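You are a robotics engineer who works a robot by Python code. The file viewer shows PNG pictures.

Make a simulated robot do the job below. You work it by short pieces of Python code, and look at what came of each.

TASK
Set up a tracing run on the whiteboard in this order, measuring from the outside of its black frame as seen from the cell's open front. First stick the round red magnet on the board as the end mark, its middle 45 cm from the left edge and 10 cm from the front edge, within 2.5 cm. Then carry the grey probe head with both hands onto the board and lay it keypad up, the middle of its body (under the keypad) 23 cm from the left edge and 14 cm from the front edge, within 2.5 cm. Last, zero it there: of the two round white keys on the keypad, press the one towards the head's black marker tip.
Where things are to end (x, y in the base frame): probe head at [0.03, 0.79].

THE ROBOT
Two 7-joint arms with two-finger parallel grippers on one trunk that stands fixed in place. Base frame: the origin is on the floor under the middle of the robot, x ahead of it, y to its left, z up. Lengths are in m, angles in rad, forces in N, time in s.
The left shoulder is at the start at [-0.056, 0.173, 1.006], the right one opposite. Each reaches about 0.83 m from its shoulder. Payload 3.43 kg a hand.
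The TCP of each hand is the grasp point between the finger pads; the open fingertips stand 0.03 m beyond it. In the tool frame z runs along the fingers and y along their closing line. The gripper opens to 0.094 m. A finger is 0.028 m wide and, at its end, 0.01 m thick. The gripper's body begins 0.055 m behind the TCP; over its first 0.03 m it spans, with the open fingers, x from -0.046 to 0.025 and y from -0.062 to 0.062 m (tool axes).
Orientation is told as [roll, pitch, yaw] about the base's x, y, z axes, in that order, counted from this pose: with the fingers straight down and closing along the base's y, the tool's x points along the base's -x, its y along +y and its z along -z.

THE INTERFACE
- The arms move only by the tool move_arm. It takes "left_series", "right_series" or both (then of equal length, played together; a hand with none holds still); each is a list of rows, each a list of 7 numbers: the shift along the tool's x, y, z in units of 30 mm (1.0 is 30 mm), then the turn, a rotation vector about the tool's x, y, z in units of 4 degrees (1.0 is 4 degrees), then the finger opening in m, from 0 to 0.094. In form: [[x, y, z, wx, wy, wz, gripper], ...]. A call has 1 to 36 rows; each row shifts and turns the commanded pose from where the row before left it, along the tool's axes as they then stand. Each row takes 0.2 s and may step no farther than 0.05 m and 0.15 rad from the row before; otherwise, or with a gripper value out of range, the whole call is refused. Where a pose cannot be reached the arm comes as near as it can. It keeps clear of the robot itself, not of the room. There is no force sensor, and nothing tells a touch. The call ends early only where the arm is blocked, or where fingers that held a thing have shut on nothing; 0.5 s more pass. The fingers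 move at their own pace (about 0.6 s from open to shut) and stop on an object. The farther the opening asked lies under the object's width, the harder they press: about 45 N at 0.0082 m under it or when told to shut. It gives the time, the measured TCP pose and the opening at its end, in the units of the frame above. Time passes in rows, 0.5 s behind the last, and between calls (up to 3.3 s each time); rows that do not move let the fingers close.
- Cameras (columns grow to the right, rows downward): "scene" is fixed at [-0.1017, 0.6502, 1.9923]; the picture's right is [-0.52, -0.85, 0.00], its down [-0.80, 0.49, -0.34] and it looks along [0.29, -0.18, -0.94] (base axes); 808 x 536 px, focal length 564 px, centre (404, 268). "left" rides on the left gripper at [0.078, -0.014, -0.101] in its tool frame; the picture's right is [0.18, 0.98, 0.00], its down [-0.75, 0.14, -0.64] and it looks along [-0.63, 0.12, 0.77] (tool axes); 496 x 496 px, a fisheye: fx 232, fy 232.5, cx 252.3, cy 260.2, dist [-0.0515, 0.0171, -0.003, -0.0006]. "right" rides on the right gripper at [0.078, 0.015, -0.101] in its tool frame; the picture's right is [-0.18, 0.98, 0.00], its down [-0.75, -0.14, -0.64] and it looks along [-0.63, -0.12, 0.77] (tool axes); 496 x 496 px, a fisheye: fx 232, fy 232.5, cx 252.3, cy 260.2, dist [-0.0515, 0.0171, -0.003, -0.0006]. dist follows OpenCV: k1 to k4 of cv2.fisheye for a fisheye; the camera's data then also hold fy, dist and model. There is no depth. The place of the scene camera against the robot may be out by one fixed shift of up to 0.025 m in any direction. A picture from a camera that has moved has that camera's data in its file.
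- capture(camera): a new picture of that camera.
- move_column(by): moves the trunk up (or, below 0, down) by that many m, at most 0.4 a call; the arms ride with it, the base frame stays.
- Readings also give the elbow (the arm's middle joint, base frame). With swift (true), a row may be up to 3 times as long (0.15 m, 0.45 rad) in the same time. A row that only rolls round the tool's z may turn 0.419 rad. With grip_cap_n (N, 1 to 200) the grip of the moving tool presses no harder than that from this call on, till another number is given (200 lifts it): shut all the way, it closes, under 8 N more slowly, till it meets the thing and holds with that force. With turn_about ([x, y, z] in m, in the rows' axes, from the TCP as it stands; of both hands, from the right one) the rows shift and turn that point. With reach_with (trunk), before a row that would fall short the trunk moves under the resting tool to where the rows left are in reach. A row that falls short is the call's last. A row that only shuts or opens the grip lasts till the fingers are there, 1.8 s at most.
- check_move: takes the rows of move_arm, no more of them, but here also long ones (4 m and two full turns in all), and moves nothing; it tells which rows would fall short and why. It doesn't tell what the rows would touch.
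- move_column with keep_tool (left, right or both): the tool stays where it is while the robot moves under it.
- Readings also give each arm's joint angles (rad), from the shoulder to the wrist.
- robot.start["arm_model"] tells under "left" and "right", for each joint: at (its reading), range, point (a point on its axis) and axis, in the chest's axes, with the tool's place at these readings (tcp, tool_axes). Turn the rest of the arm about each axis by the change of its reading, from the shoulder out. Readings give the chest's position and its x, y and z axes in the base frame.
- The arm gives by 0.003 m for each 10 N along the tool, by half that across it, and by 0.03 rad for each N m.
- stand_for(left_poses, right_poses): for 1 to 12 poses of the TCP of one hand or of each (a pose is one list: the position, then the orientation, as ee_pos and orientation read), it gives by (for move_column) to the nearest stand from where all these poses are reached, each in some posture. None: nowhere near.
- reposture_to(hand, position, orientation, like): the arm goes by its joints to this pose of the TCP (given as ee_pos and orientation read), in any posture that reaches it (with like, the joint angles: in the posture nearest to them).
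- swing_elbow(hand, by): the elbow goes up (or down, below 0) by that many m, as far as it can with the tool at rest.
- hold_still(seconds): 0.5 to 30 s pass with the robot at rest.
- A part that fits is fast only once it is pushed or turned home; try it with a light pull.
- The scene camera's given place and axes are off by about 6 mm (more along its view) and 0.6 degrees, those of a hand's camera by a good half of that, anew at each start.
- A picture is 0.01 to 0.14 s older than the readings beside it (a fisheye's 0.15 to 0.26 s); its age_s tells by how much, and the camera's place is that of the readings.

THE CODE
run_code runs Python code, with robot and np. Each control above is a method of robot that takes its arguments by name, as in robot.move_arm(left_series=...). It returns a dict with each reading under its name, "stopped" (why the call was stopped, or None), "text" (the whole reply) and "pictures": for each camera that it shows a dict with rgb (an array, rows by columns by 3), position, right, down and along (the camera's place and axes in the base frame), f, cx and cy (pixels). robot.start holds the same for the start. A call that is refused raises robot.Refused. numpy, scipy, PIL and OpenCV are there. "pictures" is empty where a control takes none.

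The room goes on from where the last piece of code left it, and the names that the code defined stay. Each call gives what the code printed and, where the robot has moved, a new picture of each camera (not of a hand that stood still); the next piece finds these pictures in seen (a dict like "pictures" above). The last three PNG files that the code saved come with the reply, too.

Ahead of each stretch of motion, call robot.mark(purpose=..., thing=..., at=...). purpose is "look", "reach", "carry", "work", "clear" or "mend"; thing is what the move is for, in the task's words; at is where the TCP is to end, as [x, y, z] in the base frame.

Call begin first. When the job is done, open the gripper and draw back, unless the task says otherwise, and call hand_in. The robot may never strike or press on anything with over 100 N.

Request:
begin()

```text
The code runs in /workdir/runs/start0.
t: 0.0
left_ee_pos: [0.2659, 0.3368, 1.2406]
left_orientation: [0.0, -0.001, -0.001]
left_gripper_width: 0.0939
left_joint angles: [0.319, -0.047, 0.333, 1.07, -0.36, 1.948, -0.173]
left_elbow: [0.0077, 0.2827, 1.3088]
right_ee_pos: [0.2968, 0.034, 1.2224]
right_orientation: [-0.001, 0.0, -0.001]
right_gripper_width: 0.0939
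right_joint angles: [-0.941, 0.452, -0.098, 0.923, -0.314, 1.922, 0.738]
right_elbow: [0.0892, -0.138, 1.2938]
trunk travel left (down, up): [-0.283, 0.053]
chest position: [-0.0861, 0.0006, 1.0101]
chest axes: [[0.9901, 0.0, -0.1407], [0.0, 1.0, 0.0], [0.1407, 0.0, 0.9901]]
at 0 s; pictures: scene, right, left
```

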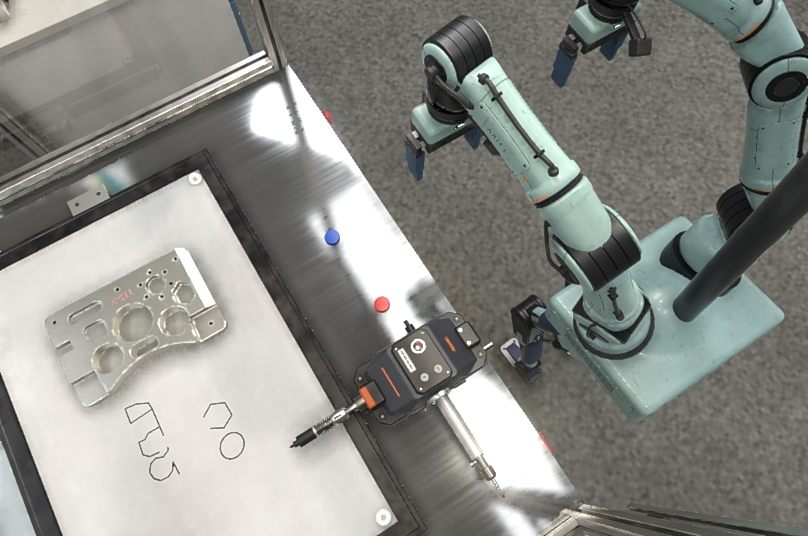

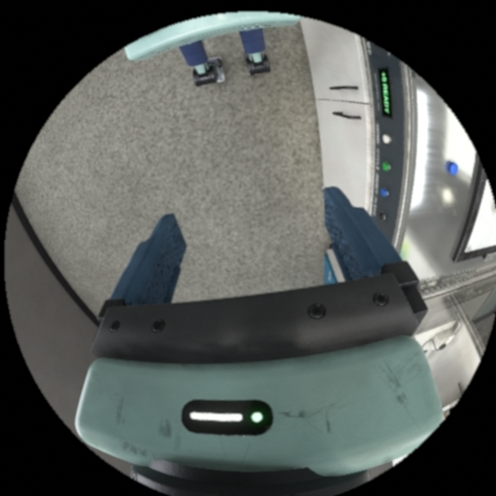

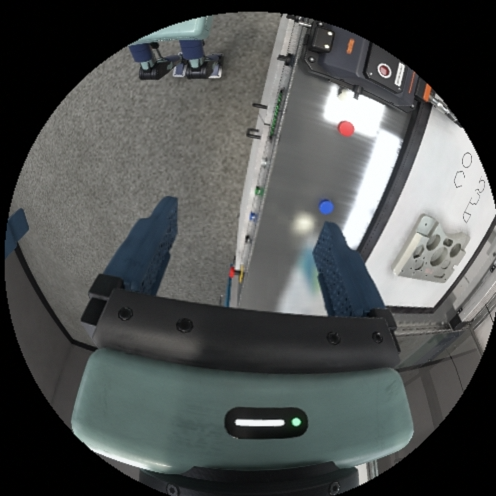

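```python
import cv2, json
from PIL import Image
S=robot.start
print(S.keys())
print(S['text'])
for k,v in S['pictures'].items():
    print(k,{a:(b if a!='rgb' else b.shape) for a,b in v.items()})
print(json.dumps(S['arm_model'],default=str))
def save(name,rgb,box=None,s=3):
    im=Image.fromarray(np.asarray(rgb).astype(np.uint8))
    if box: im=im.crop(box)
    im=im.resize((int(im.width*s),int(im.height*s)),Image.LANCZOS); im.save(name)
P0=S['pictures']
save('a.png',P0['scene']['rgb'],None,2)
save('b.png',P0['scene']['rgb'],(270,270,540,520),5)
save('c.png',P0['left']['rgb'],(230,0,496,330),4)
```

```text
dict_keys(['stopped', 'text', 't', 'left_ee_pos', 'left_orientation', 'left_gripper_width', 'left_joint angles', 'left_elbow', 'right_ee_pos', 'right_orientation', 'right_gripper_width', 'right_joint angles', 'right_elbow', 'trunk travel left (down, up)', 'chest position', 'chest axes', 'pictures', 'arm_model'])
t: 0.0
left_ee_pos: [0.2659, 0.3368, 1.2406]
left_orientation: [0.0, -0.001, -0.001]
left_gripper_width: 0.0939
left_joint angles: [0.319, -0.047, 0.333, 1.07, -0.36, 1.948, -0.173]
left_elbow: [0.0077, 0.2827, 1.3088]
right_ee_pos: [0.2968, 0.034, 1.2224]
right_orientation: [-0.001, 0.0, -0.001]
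right_gripper_width: 0.0939
right_joint angles: [-0.941, 0.452, -0.098, 0.923, -0.314, 1.922, 0.738]
right_elbow: [0.0892, -0.138, 1.2938]
trunk travel left (down, up): [-0.283, 0.053]
chest position: [-0.0861, 0.0006, 1.0101]
chest axes: [[0.9901, 0.0, -0.1407], [0.0, 1.0, 0.0], [0.1407, 0.0, 0.9901]]
scene {'position': array([-0.1017,  0.6502,  1.9923]), 'right': array([-0.5224, -0.8527,  0.    ]), 'down': array([-0.8031,  0.492 , -0.3362]), 'along': array([ 0.2867, -0.1756, -0.9418]), 'f': 563.9, 'cx': 404.0, 'cy': 268.0, 'age_s': 0.026, 'rgb': (536, 808, 3)}
right {'position': array([0.2172, 0.0478, 1.3254]), 'right': array([ 1.841e-01,  9.829e-01, -2.000e-04]), 'down': array([ 0.7539, -0.1411,  0.6417]), 'along': array([ 0.6307, -0.1183, -0.767 ]), 'f': 232.0, 'cx': 252.3, 'cy': 260.2, 'fy': 232.5, 'dist': array([-0.0515,  0.0171, -0.003 , -0.0006]), 'model': 'fisheye', 'age_s': 0.222, 'rgb': (496, 496, 3)}
left {'position': array([0.1872, 0.3225, 1.3425]), 'right': array([-0.1854,  0.9827,  0.0011]), 'down': array([0.7529, 0.1413, 0.6428]), 'along': array([ 0.6316,  0.12  , -0.766 ]), 'f': 232.0, 'cx': 252.3, 'cy': 260.2, 'fy': 232.5, 'dist': array([-0.0515,  0.0171, -0.003 , -0.0006]), 'model': 'fisheye', 'age_s': 0.242, 'rgb': (496, 496, 3)}
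{"left": {"at": [0.32027, -0.0466, 0.33388, 1.07076, -0.35936, 1.94691, -0.17209], "range": [[-2.25147, 2.25147], [-1.46608, 2.05949], [-2.56563, 2.56563], [0.03491, 2.56563], [-2.86234, 2.86234], [-2.00713, 2.00713], [-3.00197, 3.00197]], "point": [[0.03, 0.1192, -0.1485], [0.03, 0.1734, 0.0], [0.0257, 0.2052, 0.0912], [0.0512, 0.2795, 0.3058], [0.1143, 0.3049, 0.3813], [0.2874, 0.3371, 0.481], [0.2973, 0.3371, 0.4117]], "axis": [[0.0, 0.3429, 0.9394], [-0.3148, 0.8916, -0.3255], [0.0442, -0.3288, -0.9434], [0.0133, 0.9444, -0.3285], [-0.8554, -0.1594, -0.4928], [-0.1696, 0.9852, -0.0241], [-0.1409, 0.0, 0.99]], "slides": [false, false, false, false, false, false, false], "tcp": [0.3163, 0.3371, 0.2781], "tool_axes": [[-0.99, -0.0001, -0.1409], [-0.0001, 1.0, 0.0], [0.1409, 0.0, -0.99]]}, "right": {"at": [-0.94056, 0.45274, -0.09704, 0.92258, -0.31381, 1.92248, 0.73897], "range": [[-2.25147, 2.25147], [-1.46608, 2.05949], [-2.56563, 2.56563], [0.03491, 2.56563], [-2.86234, 2.86234], [-2.00713, 2.00713], [-3.00197, 3.00197]], "point": [[0.03, -0.1192, -0.1485], [0.03, -0.1734, 0.0], [0.0549, -0.1712, 0.0934], [0.1346, -0.1383, 0.305], [0.1897, -0.0941, 0.378], [0.319, 0.0338, 0.4669], [0.3288, 0.0338, 0.3976]], "axis": [[0.0, 0.3429, -0.9394], [-0.8079, 0.5536, 0.2021], [0.2578, 0.0236, 0.9659], [-0.7527, 0.6317, 0.1854], [0.6386, 0.6319, 0.4392], [-0.6665, 0.7395, -0.095], [0.1413, 0.0002, -0.99]], "slides": [false, false, false, false, false, false, false], "tcp": [0.3479, 0.0338, 0.264], "tool_axes": [[-0.99, 0.0004, -0.1413], [0.0004, 1.0, 0.0002], [0.1413, 0.0002, -0.99]]}}
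at 0 s; pictures: a.png, b.png, c.png
```

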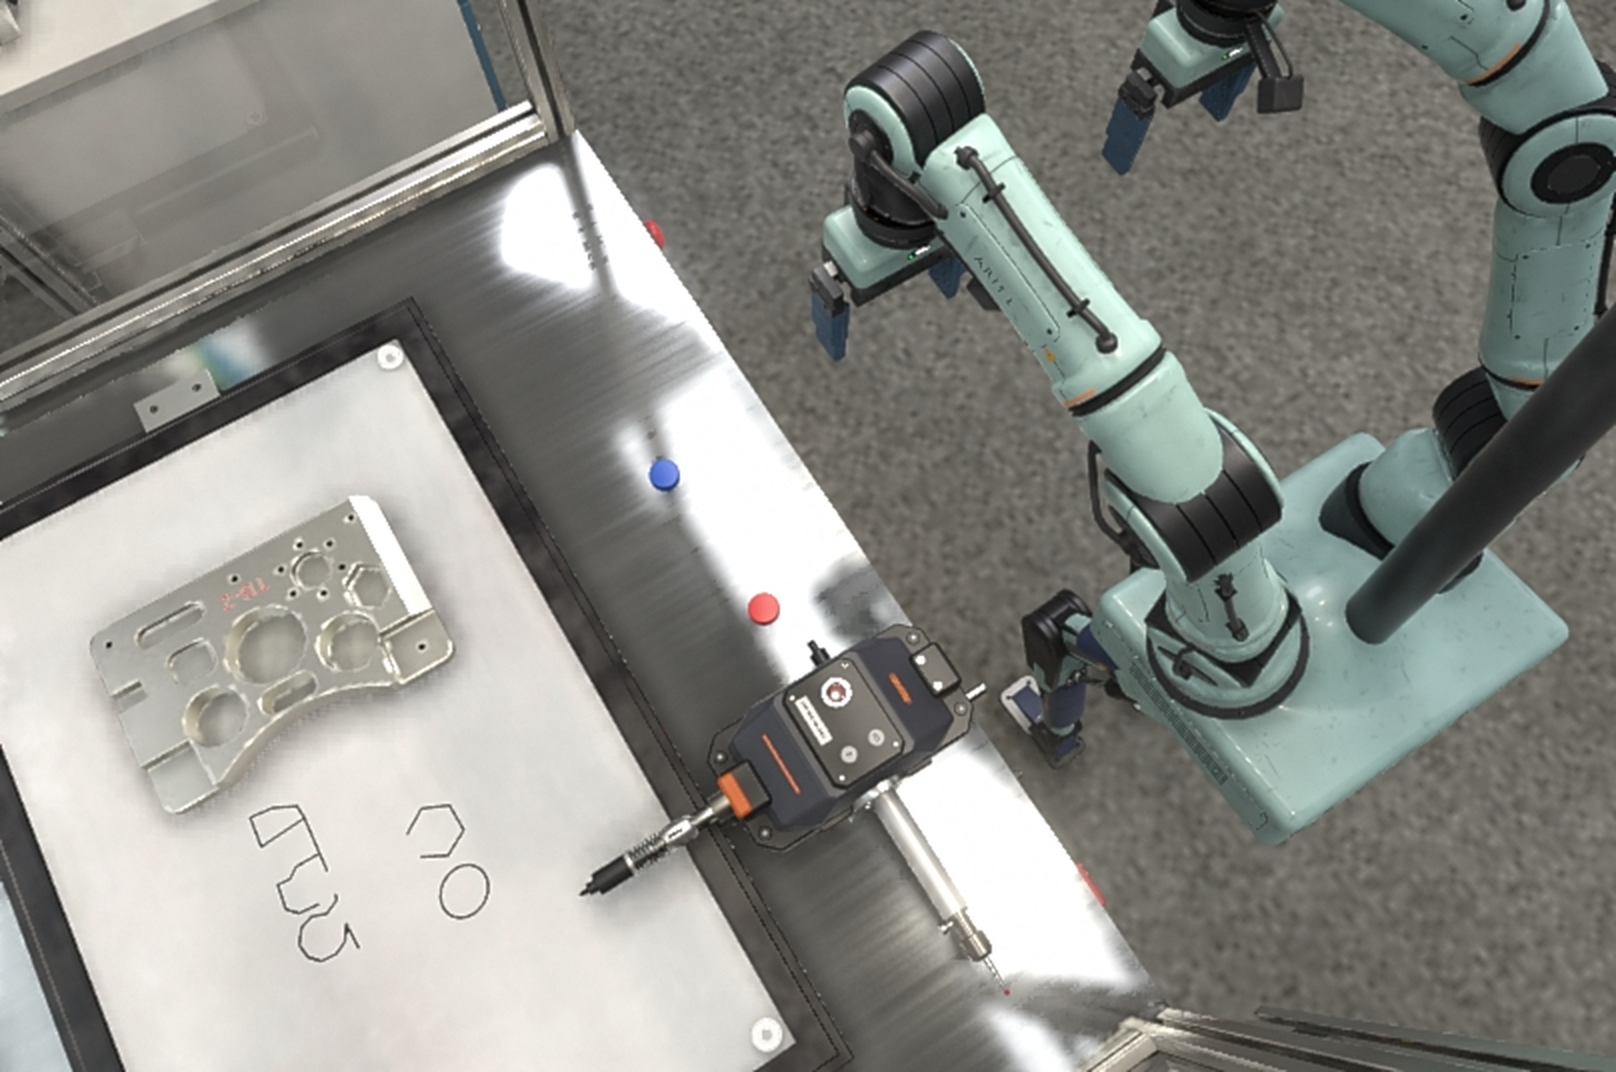

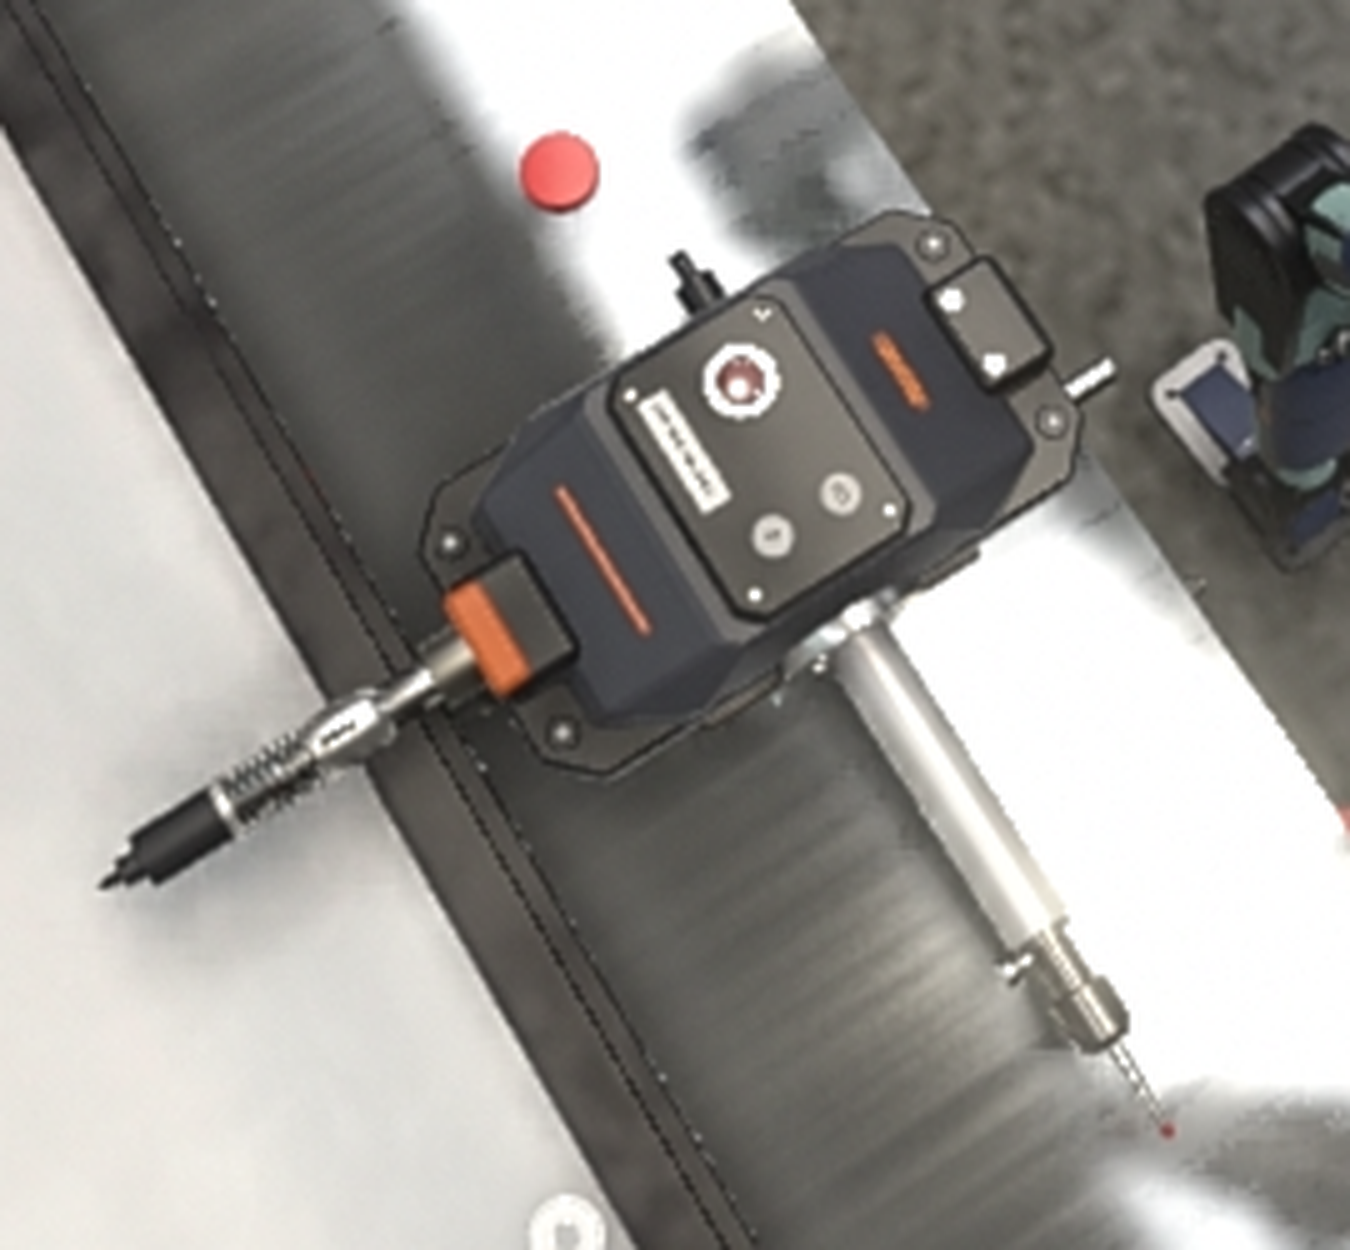

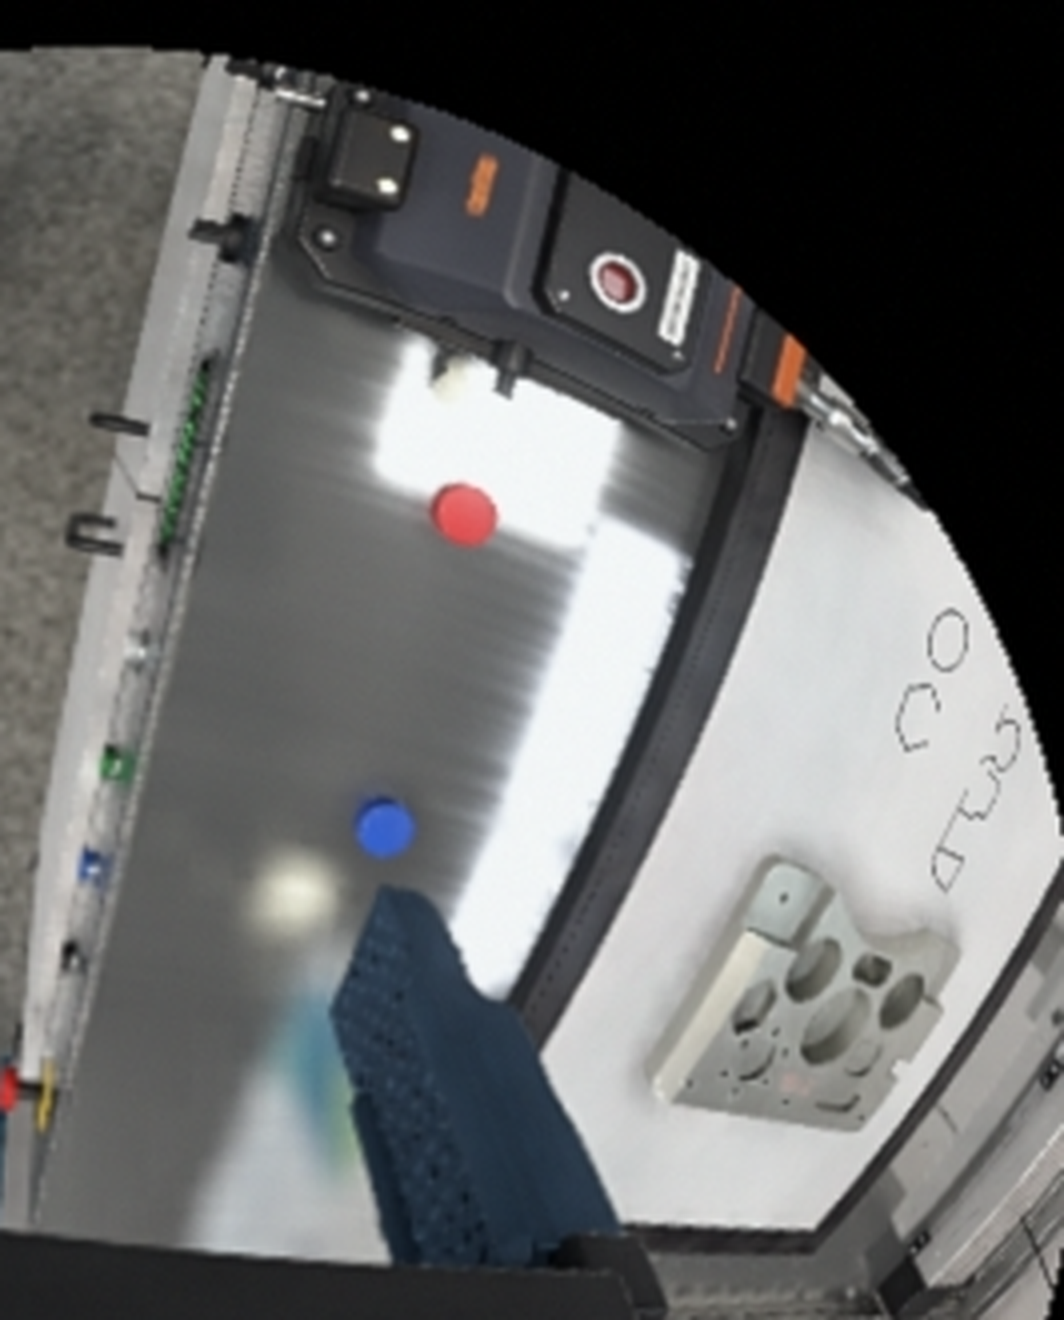

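```python
from scipy.spatial.transform import Rotation as Rot
def ray(c,u,v):
    if c.get('model')=='fisheye':
        K=np.array([[c['f'],0,c['cx']],[0,c['fy'],c['cy']],[0,0,1.]])
        xd=(u-c['cx'])/c['f']; yd=(v-c['cy'])/c['fy']
        td=np.hypot(xd,yd); k=c['dist']; t=td
        for i in range(30):
            f=t*(1+k[0]*t**2+k[1]*t**4+k[2]*t**6+k[3]*t**8)-td
            df=1+3*k[0]*t**2+5*k[1]*t**4+7*k[2]*t**6+9*k[3]*t**8
            t-=f/df
        s=np.sin(t)/max(td,1e-9)
        d=np.array([xd*s,yd*s,np.cos(t)])
    else:
        d=np.array([(u-c['cx'])/c['f'],(v-c['cy'])/c['f'],1.])
    d=d[0]*np.array(c['right'])+d[1]*np.array(c['down'])+d[2]*np.array(c['along'])
    return np.array(c['position'],float),d/np.linalg.norm(d)
def proj(c,P):
    P=np.atleast_2d(P)-np.array(c['position'])
    x=P@np.array(c['right']);y=P@np.array(c['down']);z=P@np.array(c['along'])
    if c.get('model')=='fisheye':
        r=np.hypot(x,y);t=np.arctan2(r,z);k=c['dist']
        td=t*(1+k[0]*t**2+k[1]*t**4+k[2]*t**6+k[3]*t**8)
        s=td/np.maximum(r,1e-9)
        return np.c_[c['cx']+c['f']*x*s,c['cy']+c['fy']*y*s]
    return np.c_[c['cx']+c['f']*x/z,c['cy']+c['f']*y/z]
def onz(c,u,v,z):
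    o,d=ray(c,u,v); return o+d*(z-o[2])/d[2]
def tri(*obs):
    A=np.zeros((3,3));b=np.zeros(3);R=[]
    for c,u,v in obs:
        o,d=ray(c,u,v);M=np.eye(3)-np.outer(d,d);A+=M;b+=M@o;R.append((o,M))
    p=np.linalg.solve(A,b)
    return p,[round(float(np.linalg.norm(M@(p-o))),4) for o,M in R]
np.set_printoptions(precision=4,suppress=True,linewidth=160)
sc,L0,R0=P0['scene'],P0['left'],P0['right']
def cc(x,y,x0=230,y0=0,s=4): return (x0+(x+.5)/s-.5,y0+(y+.5)/s-.5)
def bb(x,y): return cc(x,y,270,270,5)
def aa(x,y): return cc(x,y,0,0,2)
print('red',tri((sc,*bb(559,171)),(L0,*cc(464,515))))
print('blue',tri((sc,*aa(664,473)),(L0,*cc(385,828))), tri((R0,453,169),(L0,*cc(385,828))))
print('redbtn',tri((sc,*bb(741,380)),(L0,*cc(618,282))))
print('screw1',tri((sc,*bb(951,299)),(L0,*cc(387,186))))
print('screw2',tri((sc,*bb(994,362)),(L0,*cc(400,134))))
print('screw flange',tri((sc,*bb(933,244)),(L0,*cc(327,237))))
print('screw flange2',tri((sc,*bb(450,542)),(L0,*cc(730,426))))
print('screw kp',tri((sc,*bb(762,313)),(L0,*cc(563,295))))
print('screw kp',tri((sc,*bb(631,395)),(L0,*cc(678,355))))
print('O',tri((sc,*aa(464,891)),(L0,*cc(948,640))))
print('plate hole',tri((sc,*aa(422,647)),(L0,*cc(784,897))))
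save('a.png',R0['rgb'],(280,0,496,400),4)
save('b.png',sc['rgb'],(0,0,404,268),4)
save('c.png',sc['rgb'],(330,380,808,536),3.4)
```

```text
red (array([0.1938, 0.5209, 0.8729]), [0.0029, 0.0029])
blue (array([0.3837, 0.5358, 0.8699]), [0.0003, 0.0003]) (array([0.3647, 0.5161, 0.9128]), [0.0014, 0.0014])
redbtn (array([0.0616, 0.5155, 0.9817]), [0.0048, 0.0048])
screw1 (array([0.0522, 0.4241, 0.9435]), [0.0065, 0.0065])
screw2 (array([0.0233, 0.4239, 0.9462]), [0.0066, 0.0066])
screw flange (array([0.0792, 0.4112, 0.9109]), [0.0064, 0.0064])
screw flange2 (array([0.079 , 0.6356, 0.9154]), [0.0026, 0.0026])
screw kp (array([0.0795, 0.4951, 0.9768]), [0.0048, 0.0048])
screw kp (array([0.0786, 0.553 , 0.9795]), [0.004, 0.004])
O (array([0.1002, 0.9008, 0.8941]), [0.0014, 0.0014])
plate hole (array([0.3311, 0.8342, 0.9052]), [0.0011, 0.0011])
at 0 s; pictures: a.png, b.png, c.png
```

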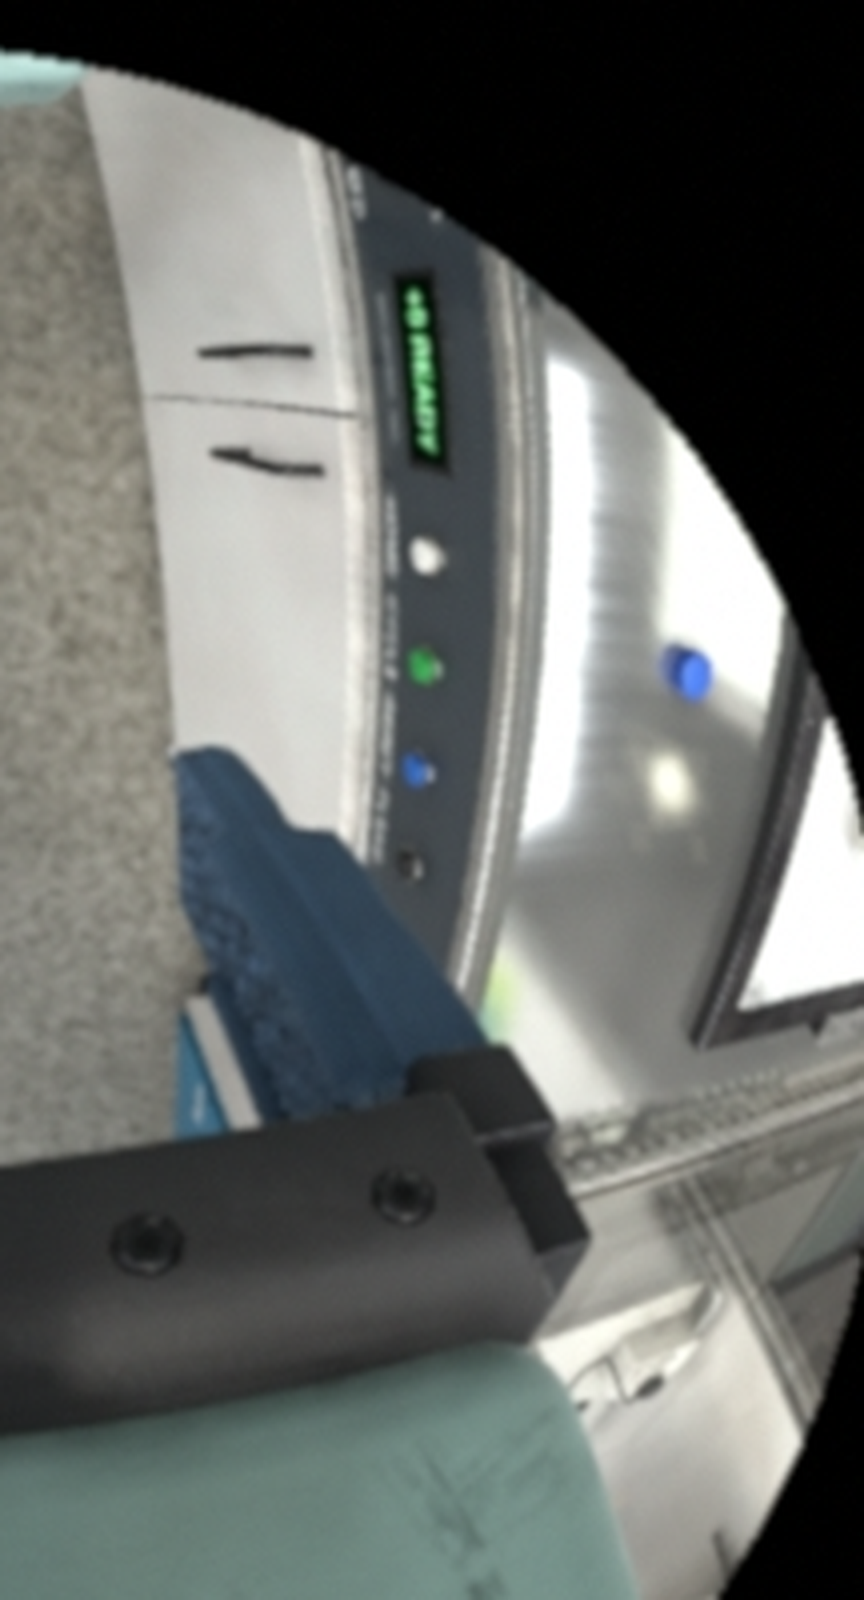

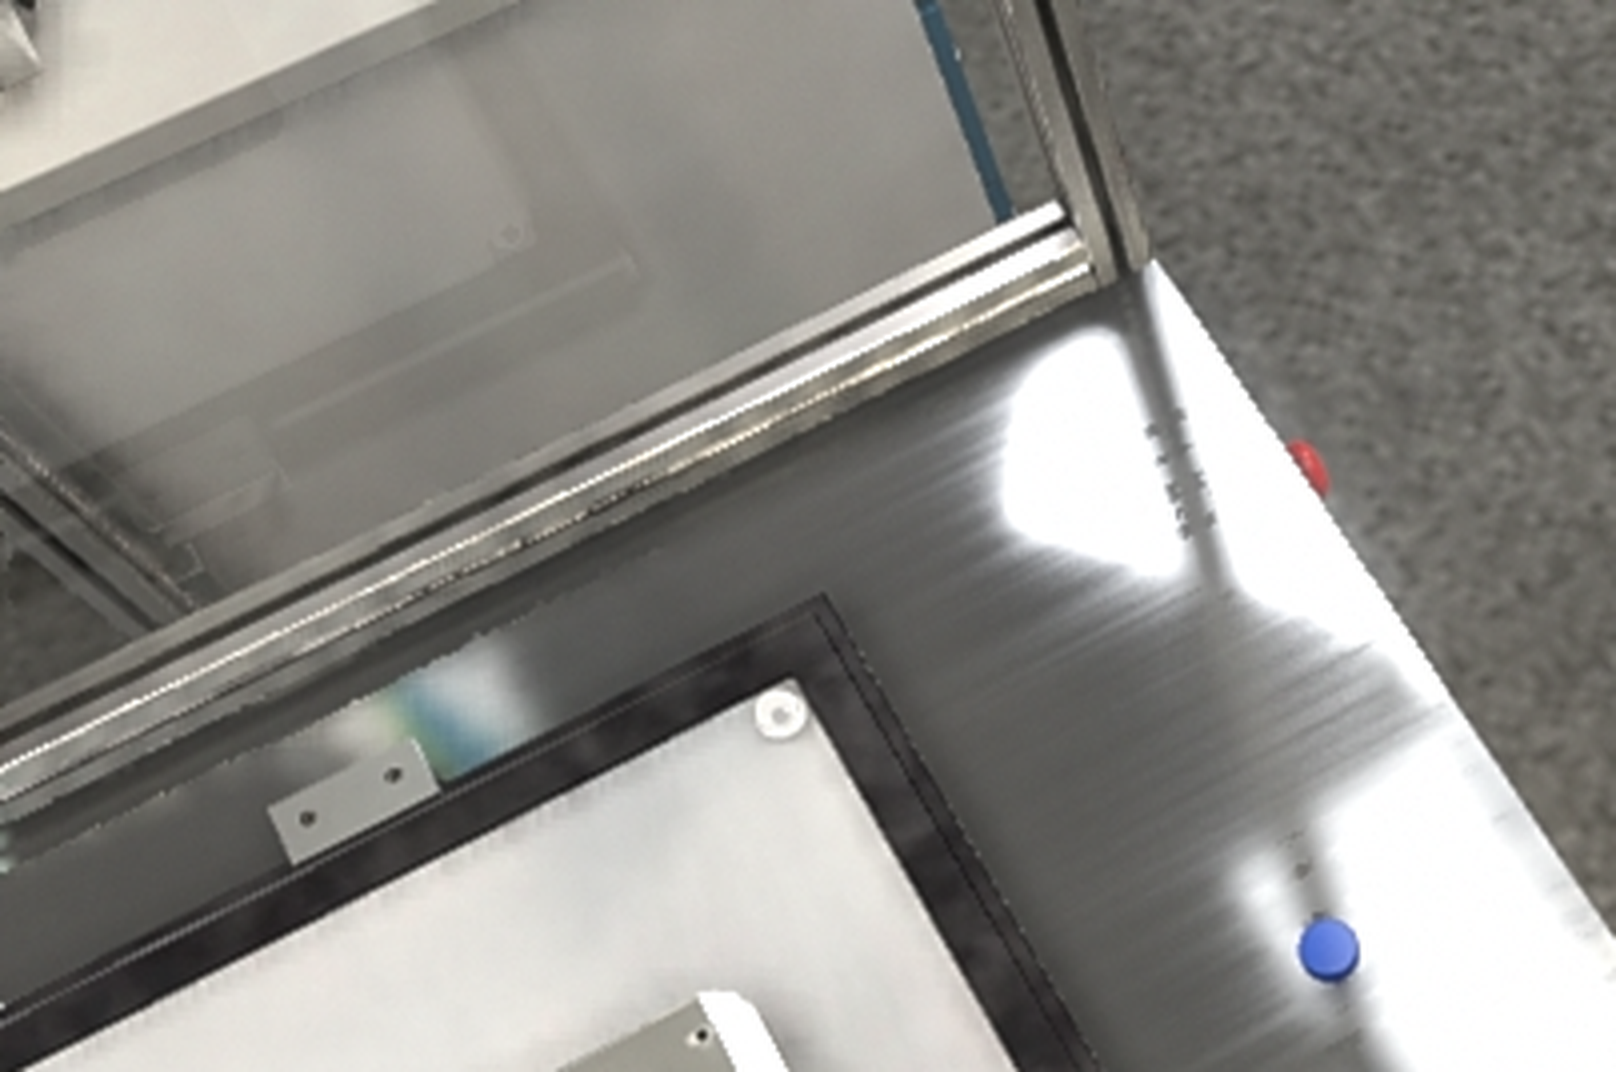

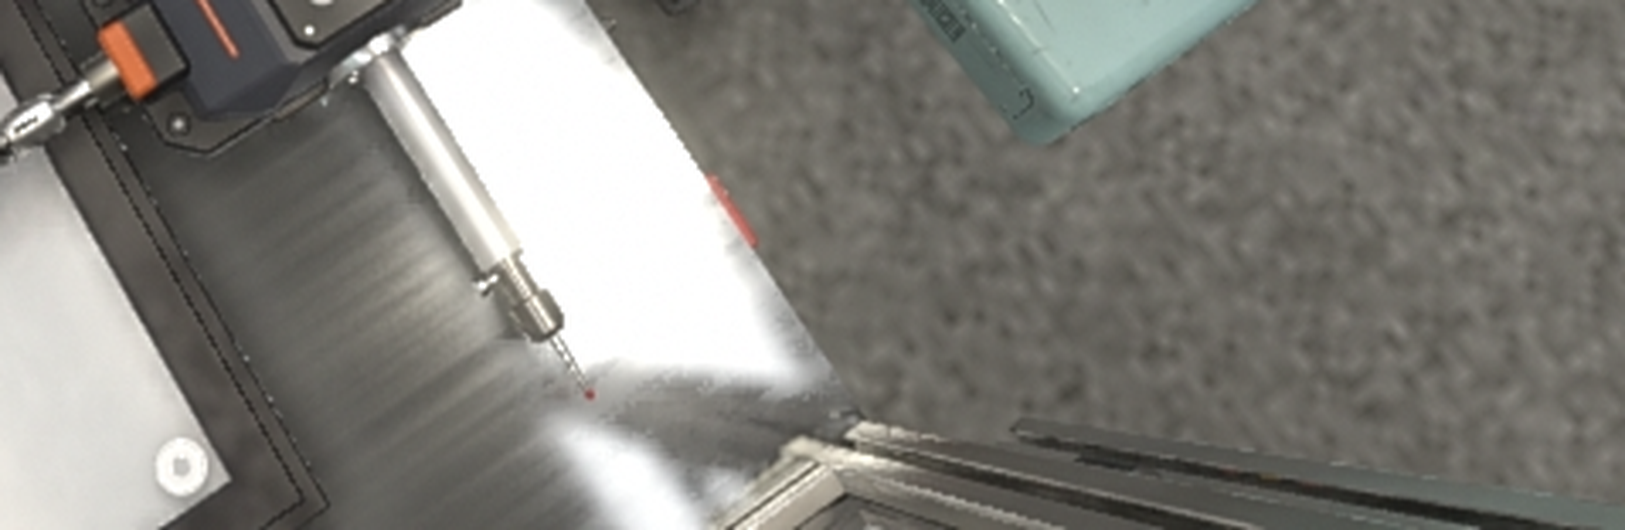

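```python
def ortho(c,z,x0,x1,y0,y1,res=0.001,grid=0.05):
    xs=np.arange(x0,x1,res);ys=np.arange(y1,y0,-res)
    X,Y=np.meshgrid(xs,ys);P=np.c_[X.ravel(),Y.ravel(),np.full(X.size,z)]
    uv=proj(c,P).astype(np.float32)
    im=cv2.remap(np.asarray(c['rgb']).astype(np.uint8),uv[:,0].reshape(X.shape),uv[:,1].reshape(X.shape),cv2.INTER_CUBIC)
    if grid:
        ov=im.copy()
        for x in np.arange(np.ceil(x0/grid)*grid,x1,grid):
            u=int(round((x-x0)/res));cv2.line(ov,(u,0),(u,im.shape[0]),(0,255,255),1)
        for y in np.arange(np.ceil(y0/grid)*grid,y1,grid):
            v=int(round((y1-y)/res));cv2.line(ov,(0,v),(im.shape[1],v),(0,255,255),1)
        im=cv2.addWeighted(im,0.75,ov,0.25,0)
        for x in np.arange(np.ceil(x0/grid)*grid,x1,grid):
            cv2.putText(im,'%.2f'%x,(int(round((x-x0)/res))+2,12),0,0.4,(255,0,255),1)
        for y in np.arange(np.ceil(y0/grid)*grid,y1,grid):
            cv2.putText(im,'%.2f'%y,(2,int(round((y1-y)/res))-2),0,0.4,(255,0,255),1)
    return im
Image.fromarray(ortho(sc,0.88,-0.45,0.85,-0.15,1.25)).save('a.png')
def overlay(c,pts,box,s,name,lines=[]):
    im=Image.fromarray(np.asarray(c['rgb']).astype(np.uint8)).crop(box)
    im=np.array(im.resize((int(im.width*s),int(im.height*s)),Image.LANCZOS))
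    T=lambda uv:np.round((uv-np.array(box[:2])+.5)*s-.5).astype(np.int32)
    if len(pts):
        for p in T(proj(c,np.array(pts))): cv2.circle(im,tuple(map(int,p)),3,(255,255,0),-1)
    for l in lines:
        cv2.polylines(im,[T(proj(c,np.array(l)))],False,(0,255,0),1)
    Image.fromarray(im).save(name)
pts=[]
for h in('left','right'):
    p=np.array(S[h+'_ee_pos'])
    for sy in(-1,1):
        for dy in(0.047,0.057):
            for dx in(-.014,.014): pts.append(p+[dx,sy*dy,-0.03])
overlay(sc,pts,(390,0,670,200),5.5,'b.png')
R0m=np.diag([-1.,1,-1])
def rpy2R(o): return Rot.from_euler('xyz',o).as_matrix()@R0m
def R2rpy(R): return Rot.from_matrix(R@R0m).as_euler('xyz')
for pos,o in [([0.04,0.42,0.94],[0,0,1.57]),([0.04,0.42,0.94],[0,-1.0,1.57]),([0.03,0.68,0.94],[0,-1.4,1.57]),([0.1,0.6,0.94],[0,-1.3,1.57]),([0.2,0.58,0.94],[0,-1.3,1.3])]:
    try: print(pos,o,robot.stand_for(right_poses=[pos+o]))
    except Exception as e: print(e)
```

```text
[0.04, 0.42, 0.94] [0, 0, 1.57] {'stopped': None, 'text': 'by: None', 'by': None, 'pictures': {}}
[0.04, 0.42, 0.94] [0, -1.0, 1.57] {'stopped': None, 'text': 'by: 0.0', 'by': 0.0, 'pictures': {}}
[0.03, 0.68, 0.94] [0, -1.4, 1.57] {'stopped': None, 'text': 'by: None', 'by': None, 'pictures': {}}
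[0.1, 0.6, 0.94] [0, -1.3, 1.57] {'stopped': None, 'text': 'by: None', 'by': None, 'pictures': {}}
[0.2, 0.58, 0.94] [0, -1.3, 1.3] {'stopped': None, 'text': 'by: None', 'by': None, 'pictures': {}}
at 0 s; pictures: scene, a.png, b.png
```

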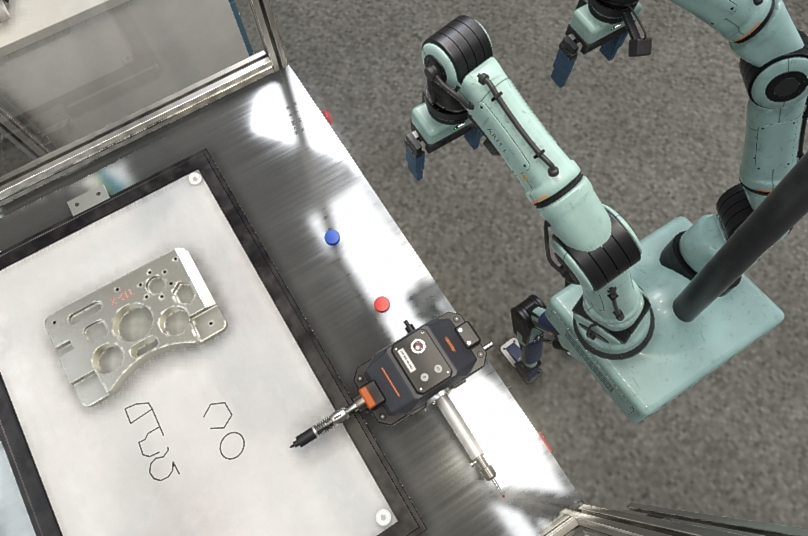

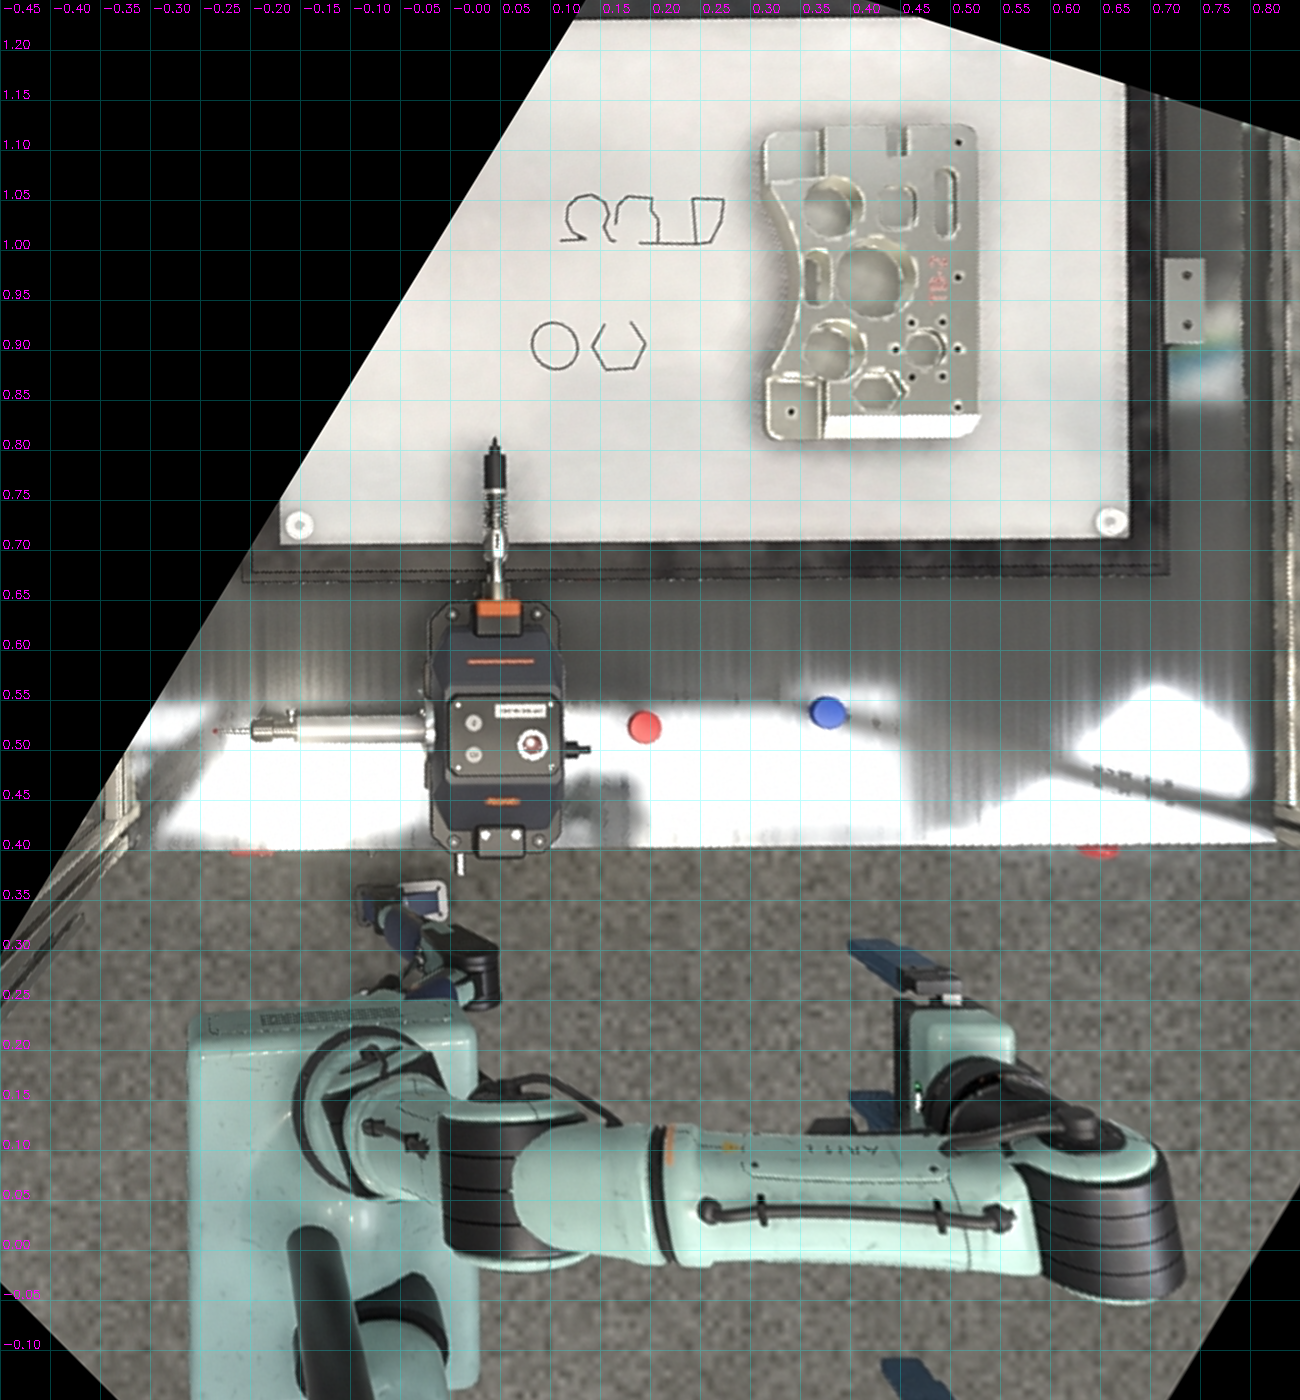

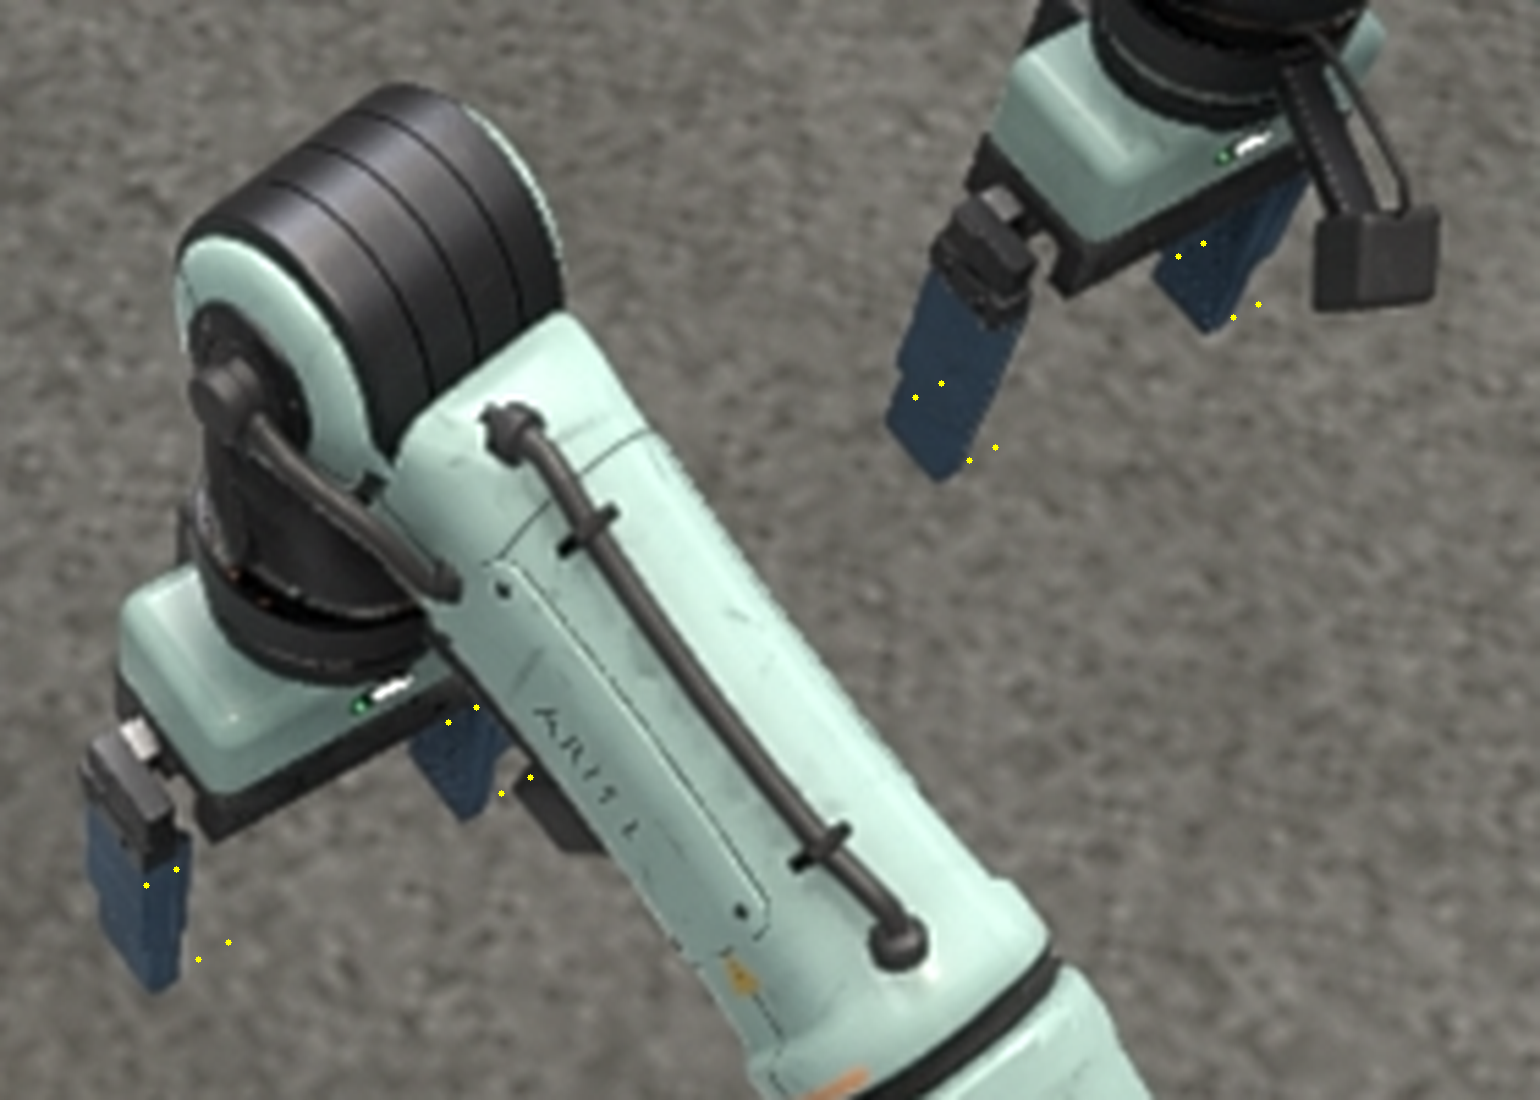

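```python
import time
def row_between(p0,Ra,p1,Rb,g):
    d=Ra.T@(np.array(p1)-np.array(p0))/0.03
    w=Rot.from_matrix(Ra.T@Rb).as_rotvec()/np.radians(4)
    return [*map(float,d),*map(float,w),float(g)]
pR=np.array(S['right_ee_pos']);RR=rpy2R(S['right_orientation'])
pL=np.array(S['left_ee_pos']);RL=rpy2R(S['left_orientation'])
for pos,o in [([0.04,0.42,0.94],[0,-1.0,1.57]),([0.1,0.6,0.94],[0,-1.3,1.57]),([0.2,0.58,0.94],[0,-1.3,1.3]),([0.2,0.54,0.94],[0,-1.2,1.3]),([0.03,0.68,0.94],[0,-1.4,1.57])]:
    t=time.time()
    r=robot.check_move(right_series=[row_between(pR,RR,pos,rpy2R(o),0.094)])
    print(pos,o,r,time.time()-t)
import inspect
print([m for m in dir(robot) if not m.startswith('_')])
```

```text
[0.04, 0.42, 0.94] [0, -1.0, 1.57] {'stopped': None, 'text': 'every row is in reach', 'every row is in reach': '', 'pictures': {}} 0.5534412860870361
[0.1, 0.6, 0.94] [0, -1.3, 1.57] {'stopped': None, 'text': 'every row is in reach', 'every row is in reach': '', 'pictures': {}} 0.6655359268188477
[0.2, 0.58, 0.94] [0, -1.3, 1.3] {'stopped': None, 'text': 'every row is in reach', 'every row is in reach': '', 'pictures': {}} 0.5589306354522705
[0.2, 0.54, 0.94] [0, -1.2, 1.3] {'stopped': None, 'text': 'every row is in reach', 'every row is in reach': '', 'pictures': {}} 0.18877553939819336
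[0.03, 0.68, 0.94] [0, -1.4, 1.57] {'stopped': None, 'text': 'right hand would fall short: row 1 (row 1: the arm would meet the other arm; short by 0.083 m and 0.209 rad; no clear posture reaches the last pose from here; with reach_with the robot looks for a place from which the rows are in reach)', 'right hand would fall short': 'row 1 (row 1: the arm would meet the other arm; short by 0.083 m and 0.209 rad; no clear posture reaches the last pose from here; with reach_with the robot looks for a place from which the rows are in reach)', 'pictures': {}} 0.9275333881378174
['Refused', 'start']
at 0 s; pictures: scene
```

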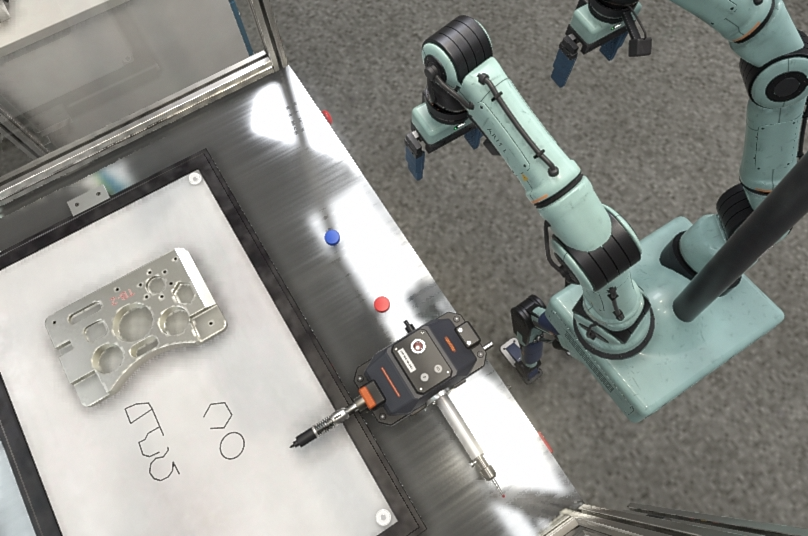

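```python
for pos,o in [([0.3,0.75,0.95],[0,-1.4,1.2]),([0.2,0.68,0.95],[0,-1.4,1.3]),([0.15,0.64,0.95],[0,-1.4,1.4]),([0.1,0.63,0.95],[0,-1.4,1.5]),([0.05,0.6,0.95],[0,-1.4,1.7]),([0.05,0.62,0.95],[0,-1.4,1.7]),([0.0,0.55,0.95],[0,-1.4,2.0]),([-0.1,0.5,0.95],[0,-1.2,2.3]),([0.04,0.42,0.94],[0,0,1.57]),([0.04,0.42,0.94],[0,-0.4,1.57]),([1.0,-0.17,1.0],[0,-1.57,0])]:
    r=robot.check_move(right_series=[row_between(pR,RR,pos,rpy2R(o),0.094)])
    print(pos,o,round(np.linalg.norm(np.array(pos)-[-0.056,-0.173,1.006]),3),r['text'])
```

```text
[0.3, 0.75, 0.95] [0, -1.4, 1.2] 0.991 right hand would fall short: row 1 (row 1: the arm would meet the other arm; short by 0.486 m and 1.134 rad; no clear posture reaches the last pose from here; with reach_with the robot looks for a place from which the rows are in reach)
[0.2, 0.68, 0.95] [0, -1.4, 1.3] 0.892 right hand would fall short: row 1 (row 1: the arm would meet the other arm; short by 0.105 m and 0.279 rad; no clear posture reaches the last pose from here; with reach_with the robot looks for a place from which the rows are in reach)
[0.15, 0.64, 0.95] [0, -1.4, 1.4] 0.841 right hand would fall short: row 1 (row 1: the arm would meet the other arm; short by 0.034 m and 0.105 rad; no clear posture reaches the last pose from here; with reach_with the robot looks for a place from which the rows are in reach)
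[0.1, 0.63, 0.95] [0, -1.4, 1.5] 0.82 right hand would fall short: row 1 (row 1: the arm would meet the other arm; short by 0.009 m and 0.035 rad; no clear posture reaches the last pose from here; with reach_with the robot looks for a place from which the rows are in reach)
[0.05, 0.6, 0.95] [0, -1.4, 1.7] 0.782 every row is in reach
[0.05, 0.62, 0.95] [0, -1.4, 1.7] 0.802 every row is in reach
[0.0, 0.55, 0.95] [0, -1.4, 2.0] 0.727 every row is in reach
[-0.1, 0.5, 0.95] [0, -1.2, 2.3] 0.677 right hand would fall short: row 1 (row 1: the arm would meet the other arm; short by 0.231 m and 0.838 rad; another posture of the arm reaches the last pose; with reach_with the robot looks for a place from which the rows are in reach)
[0.04, 0.42, 0.94] [0, 0, 1.57] 0.604 every row is in reach
[0.04, 0.42, 0.94] [0, -0.4, 1.57] 0.604 every row is in reach
[1.0, -0.17, 1.0] [0, -1.57, 0] 1.056 right hand would fall short: row 1 (row 1: the arm is stretched; short by 0.372 m and 0.75 rad; no clear posture reaches the last pose from here; with reach_with the robot looks for a place from which the rows are in reach)
at 0 s; pictures: scene
```

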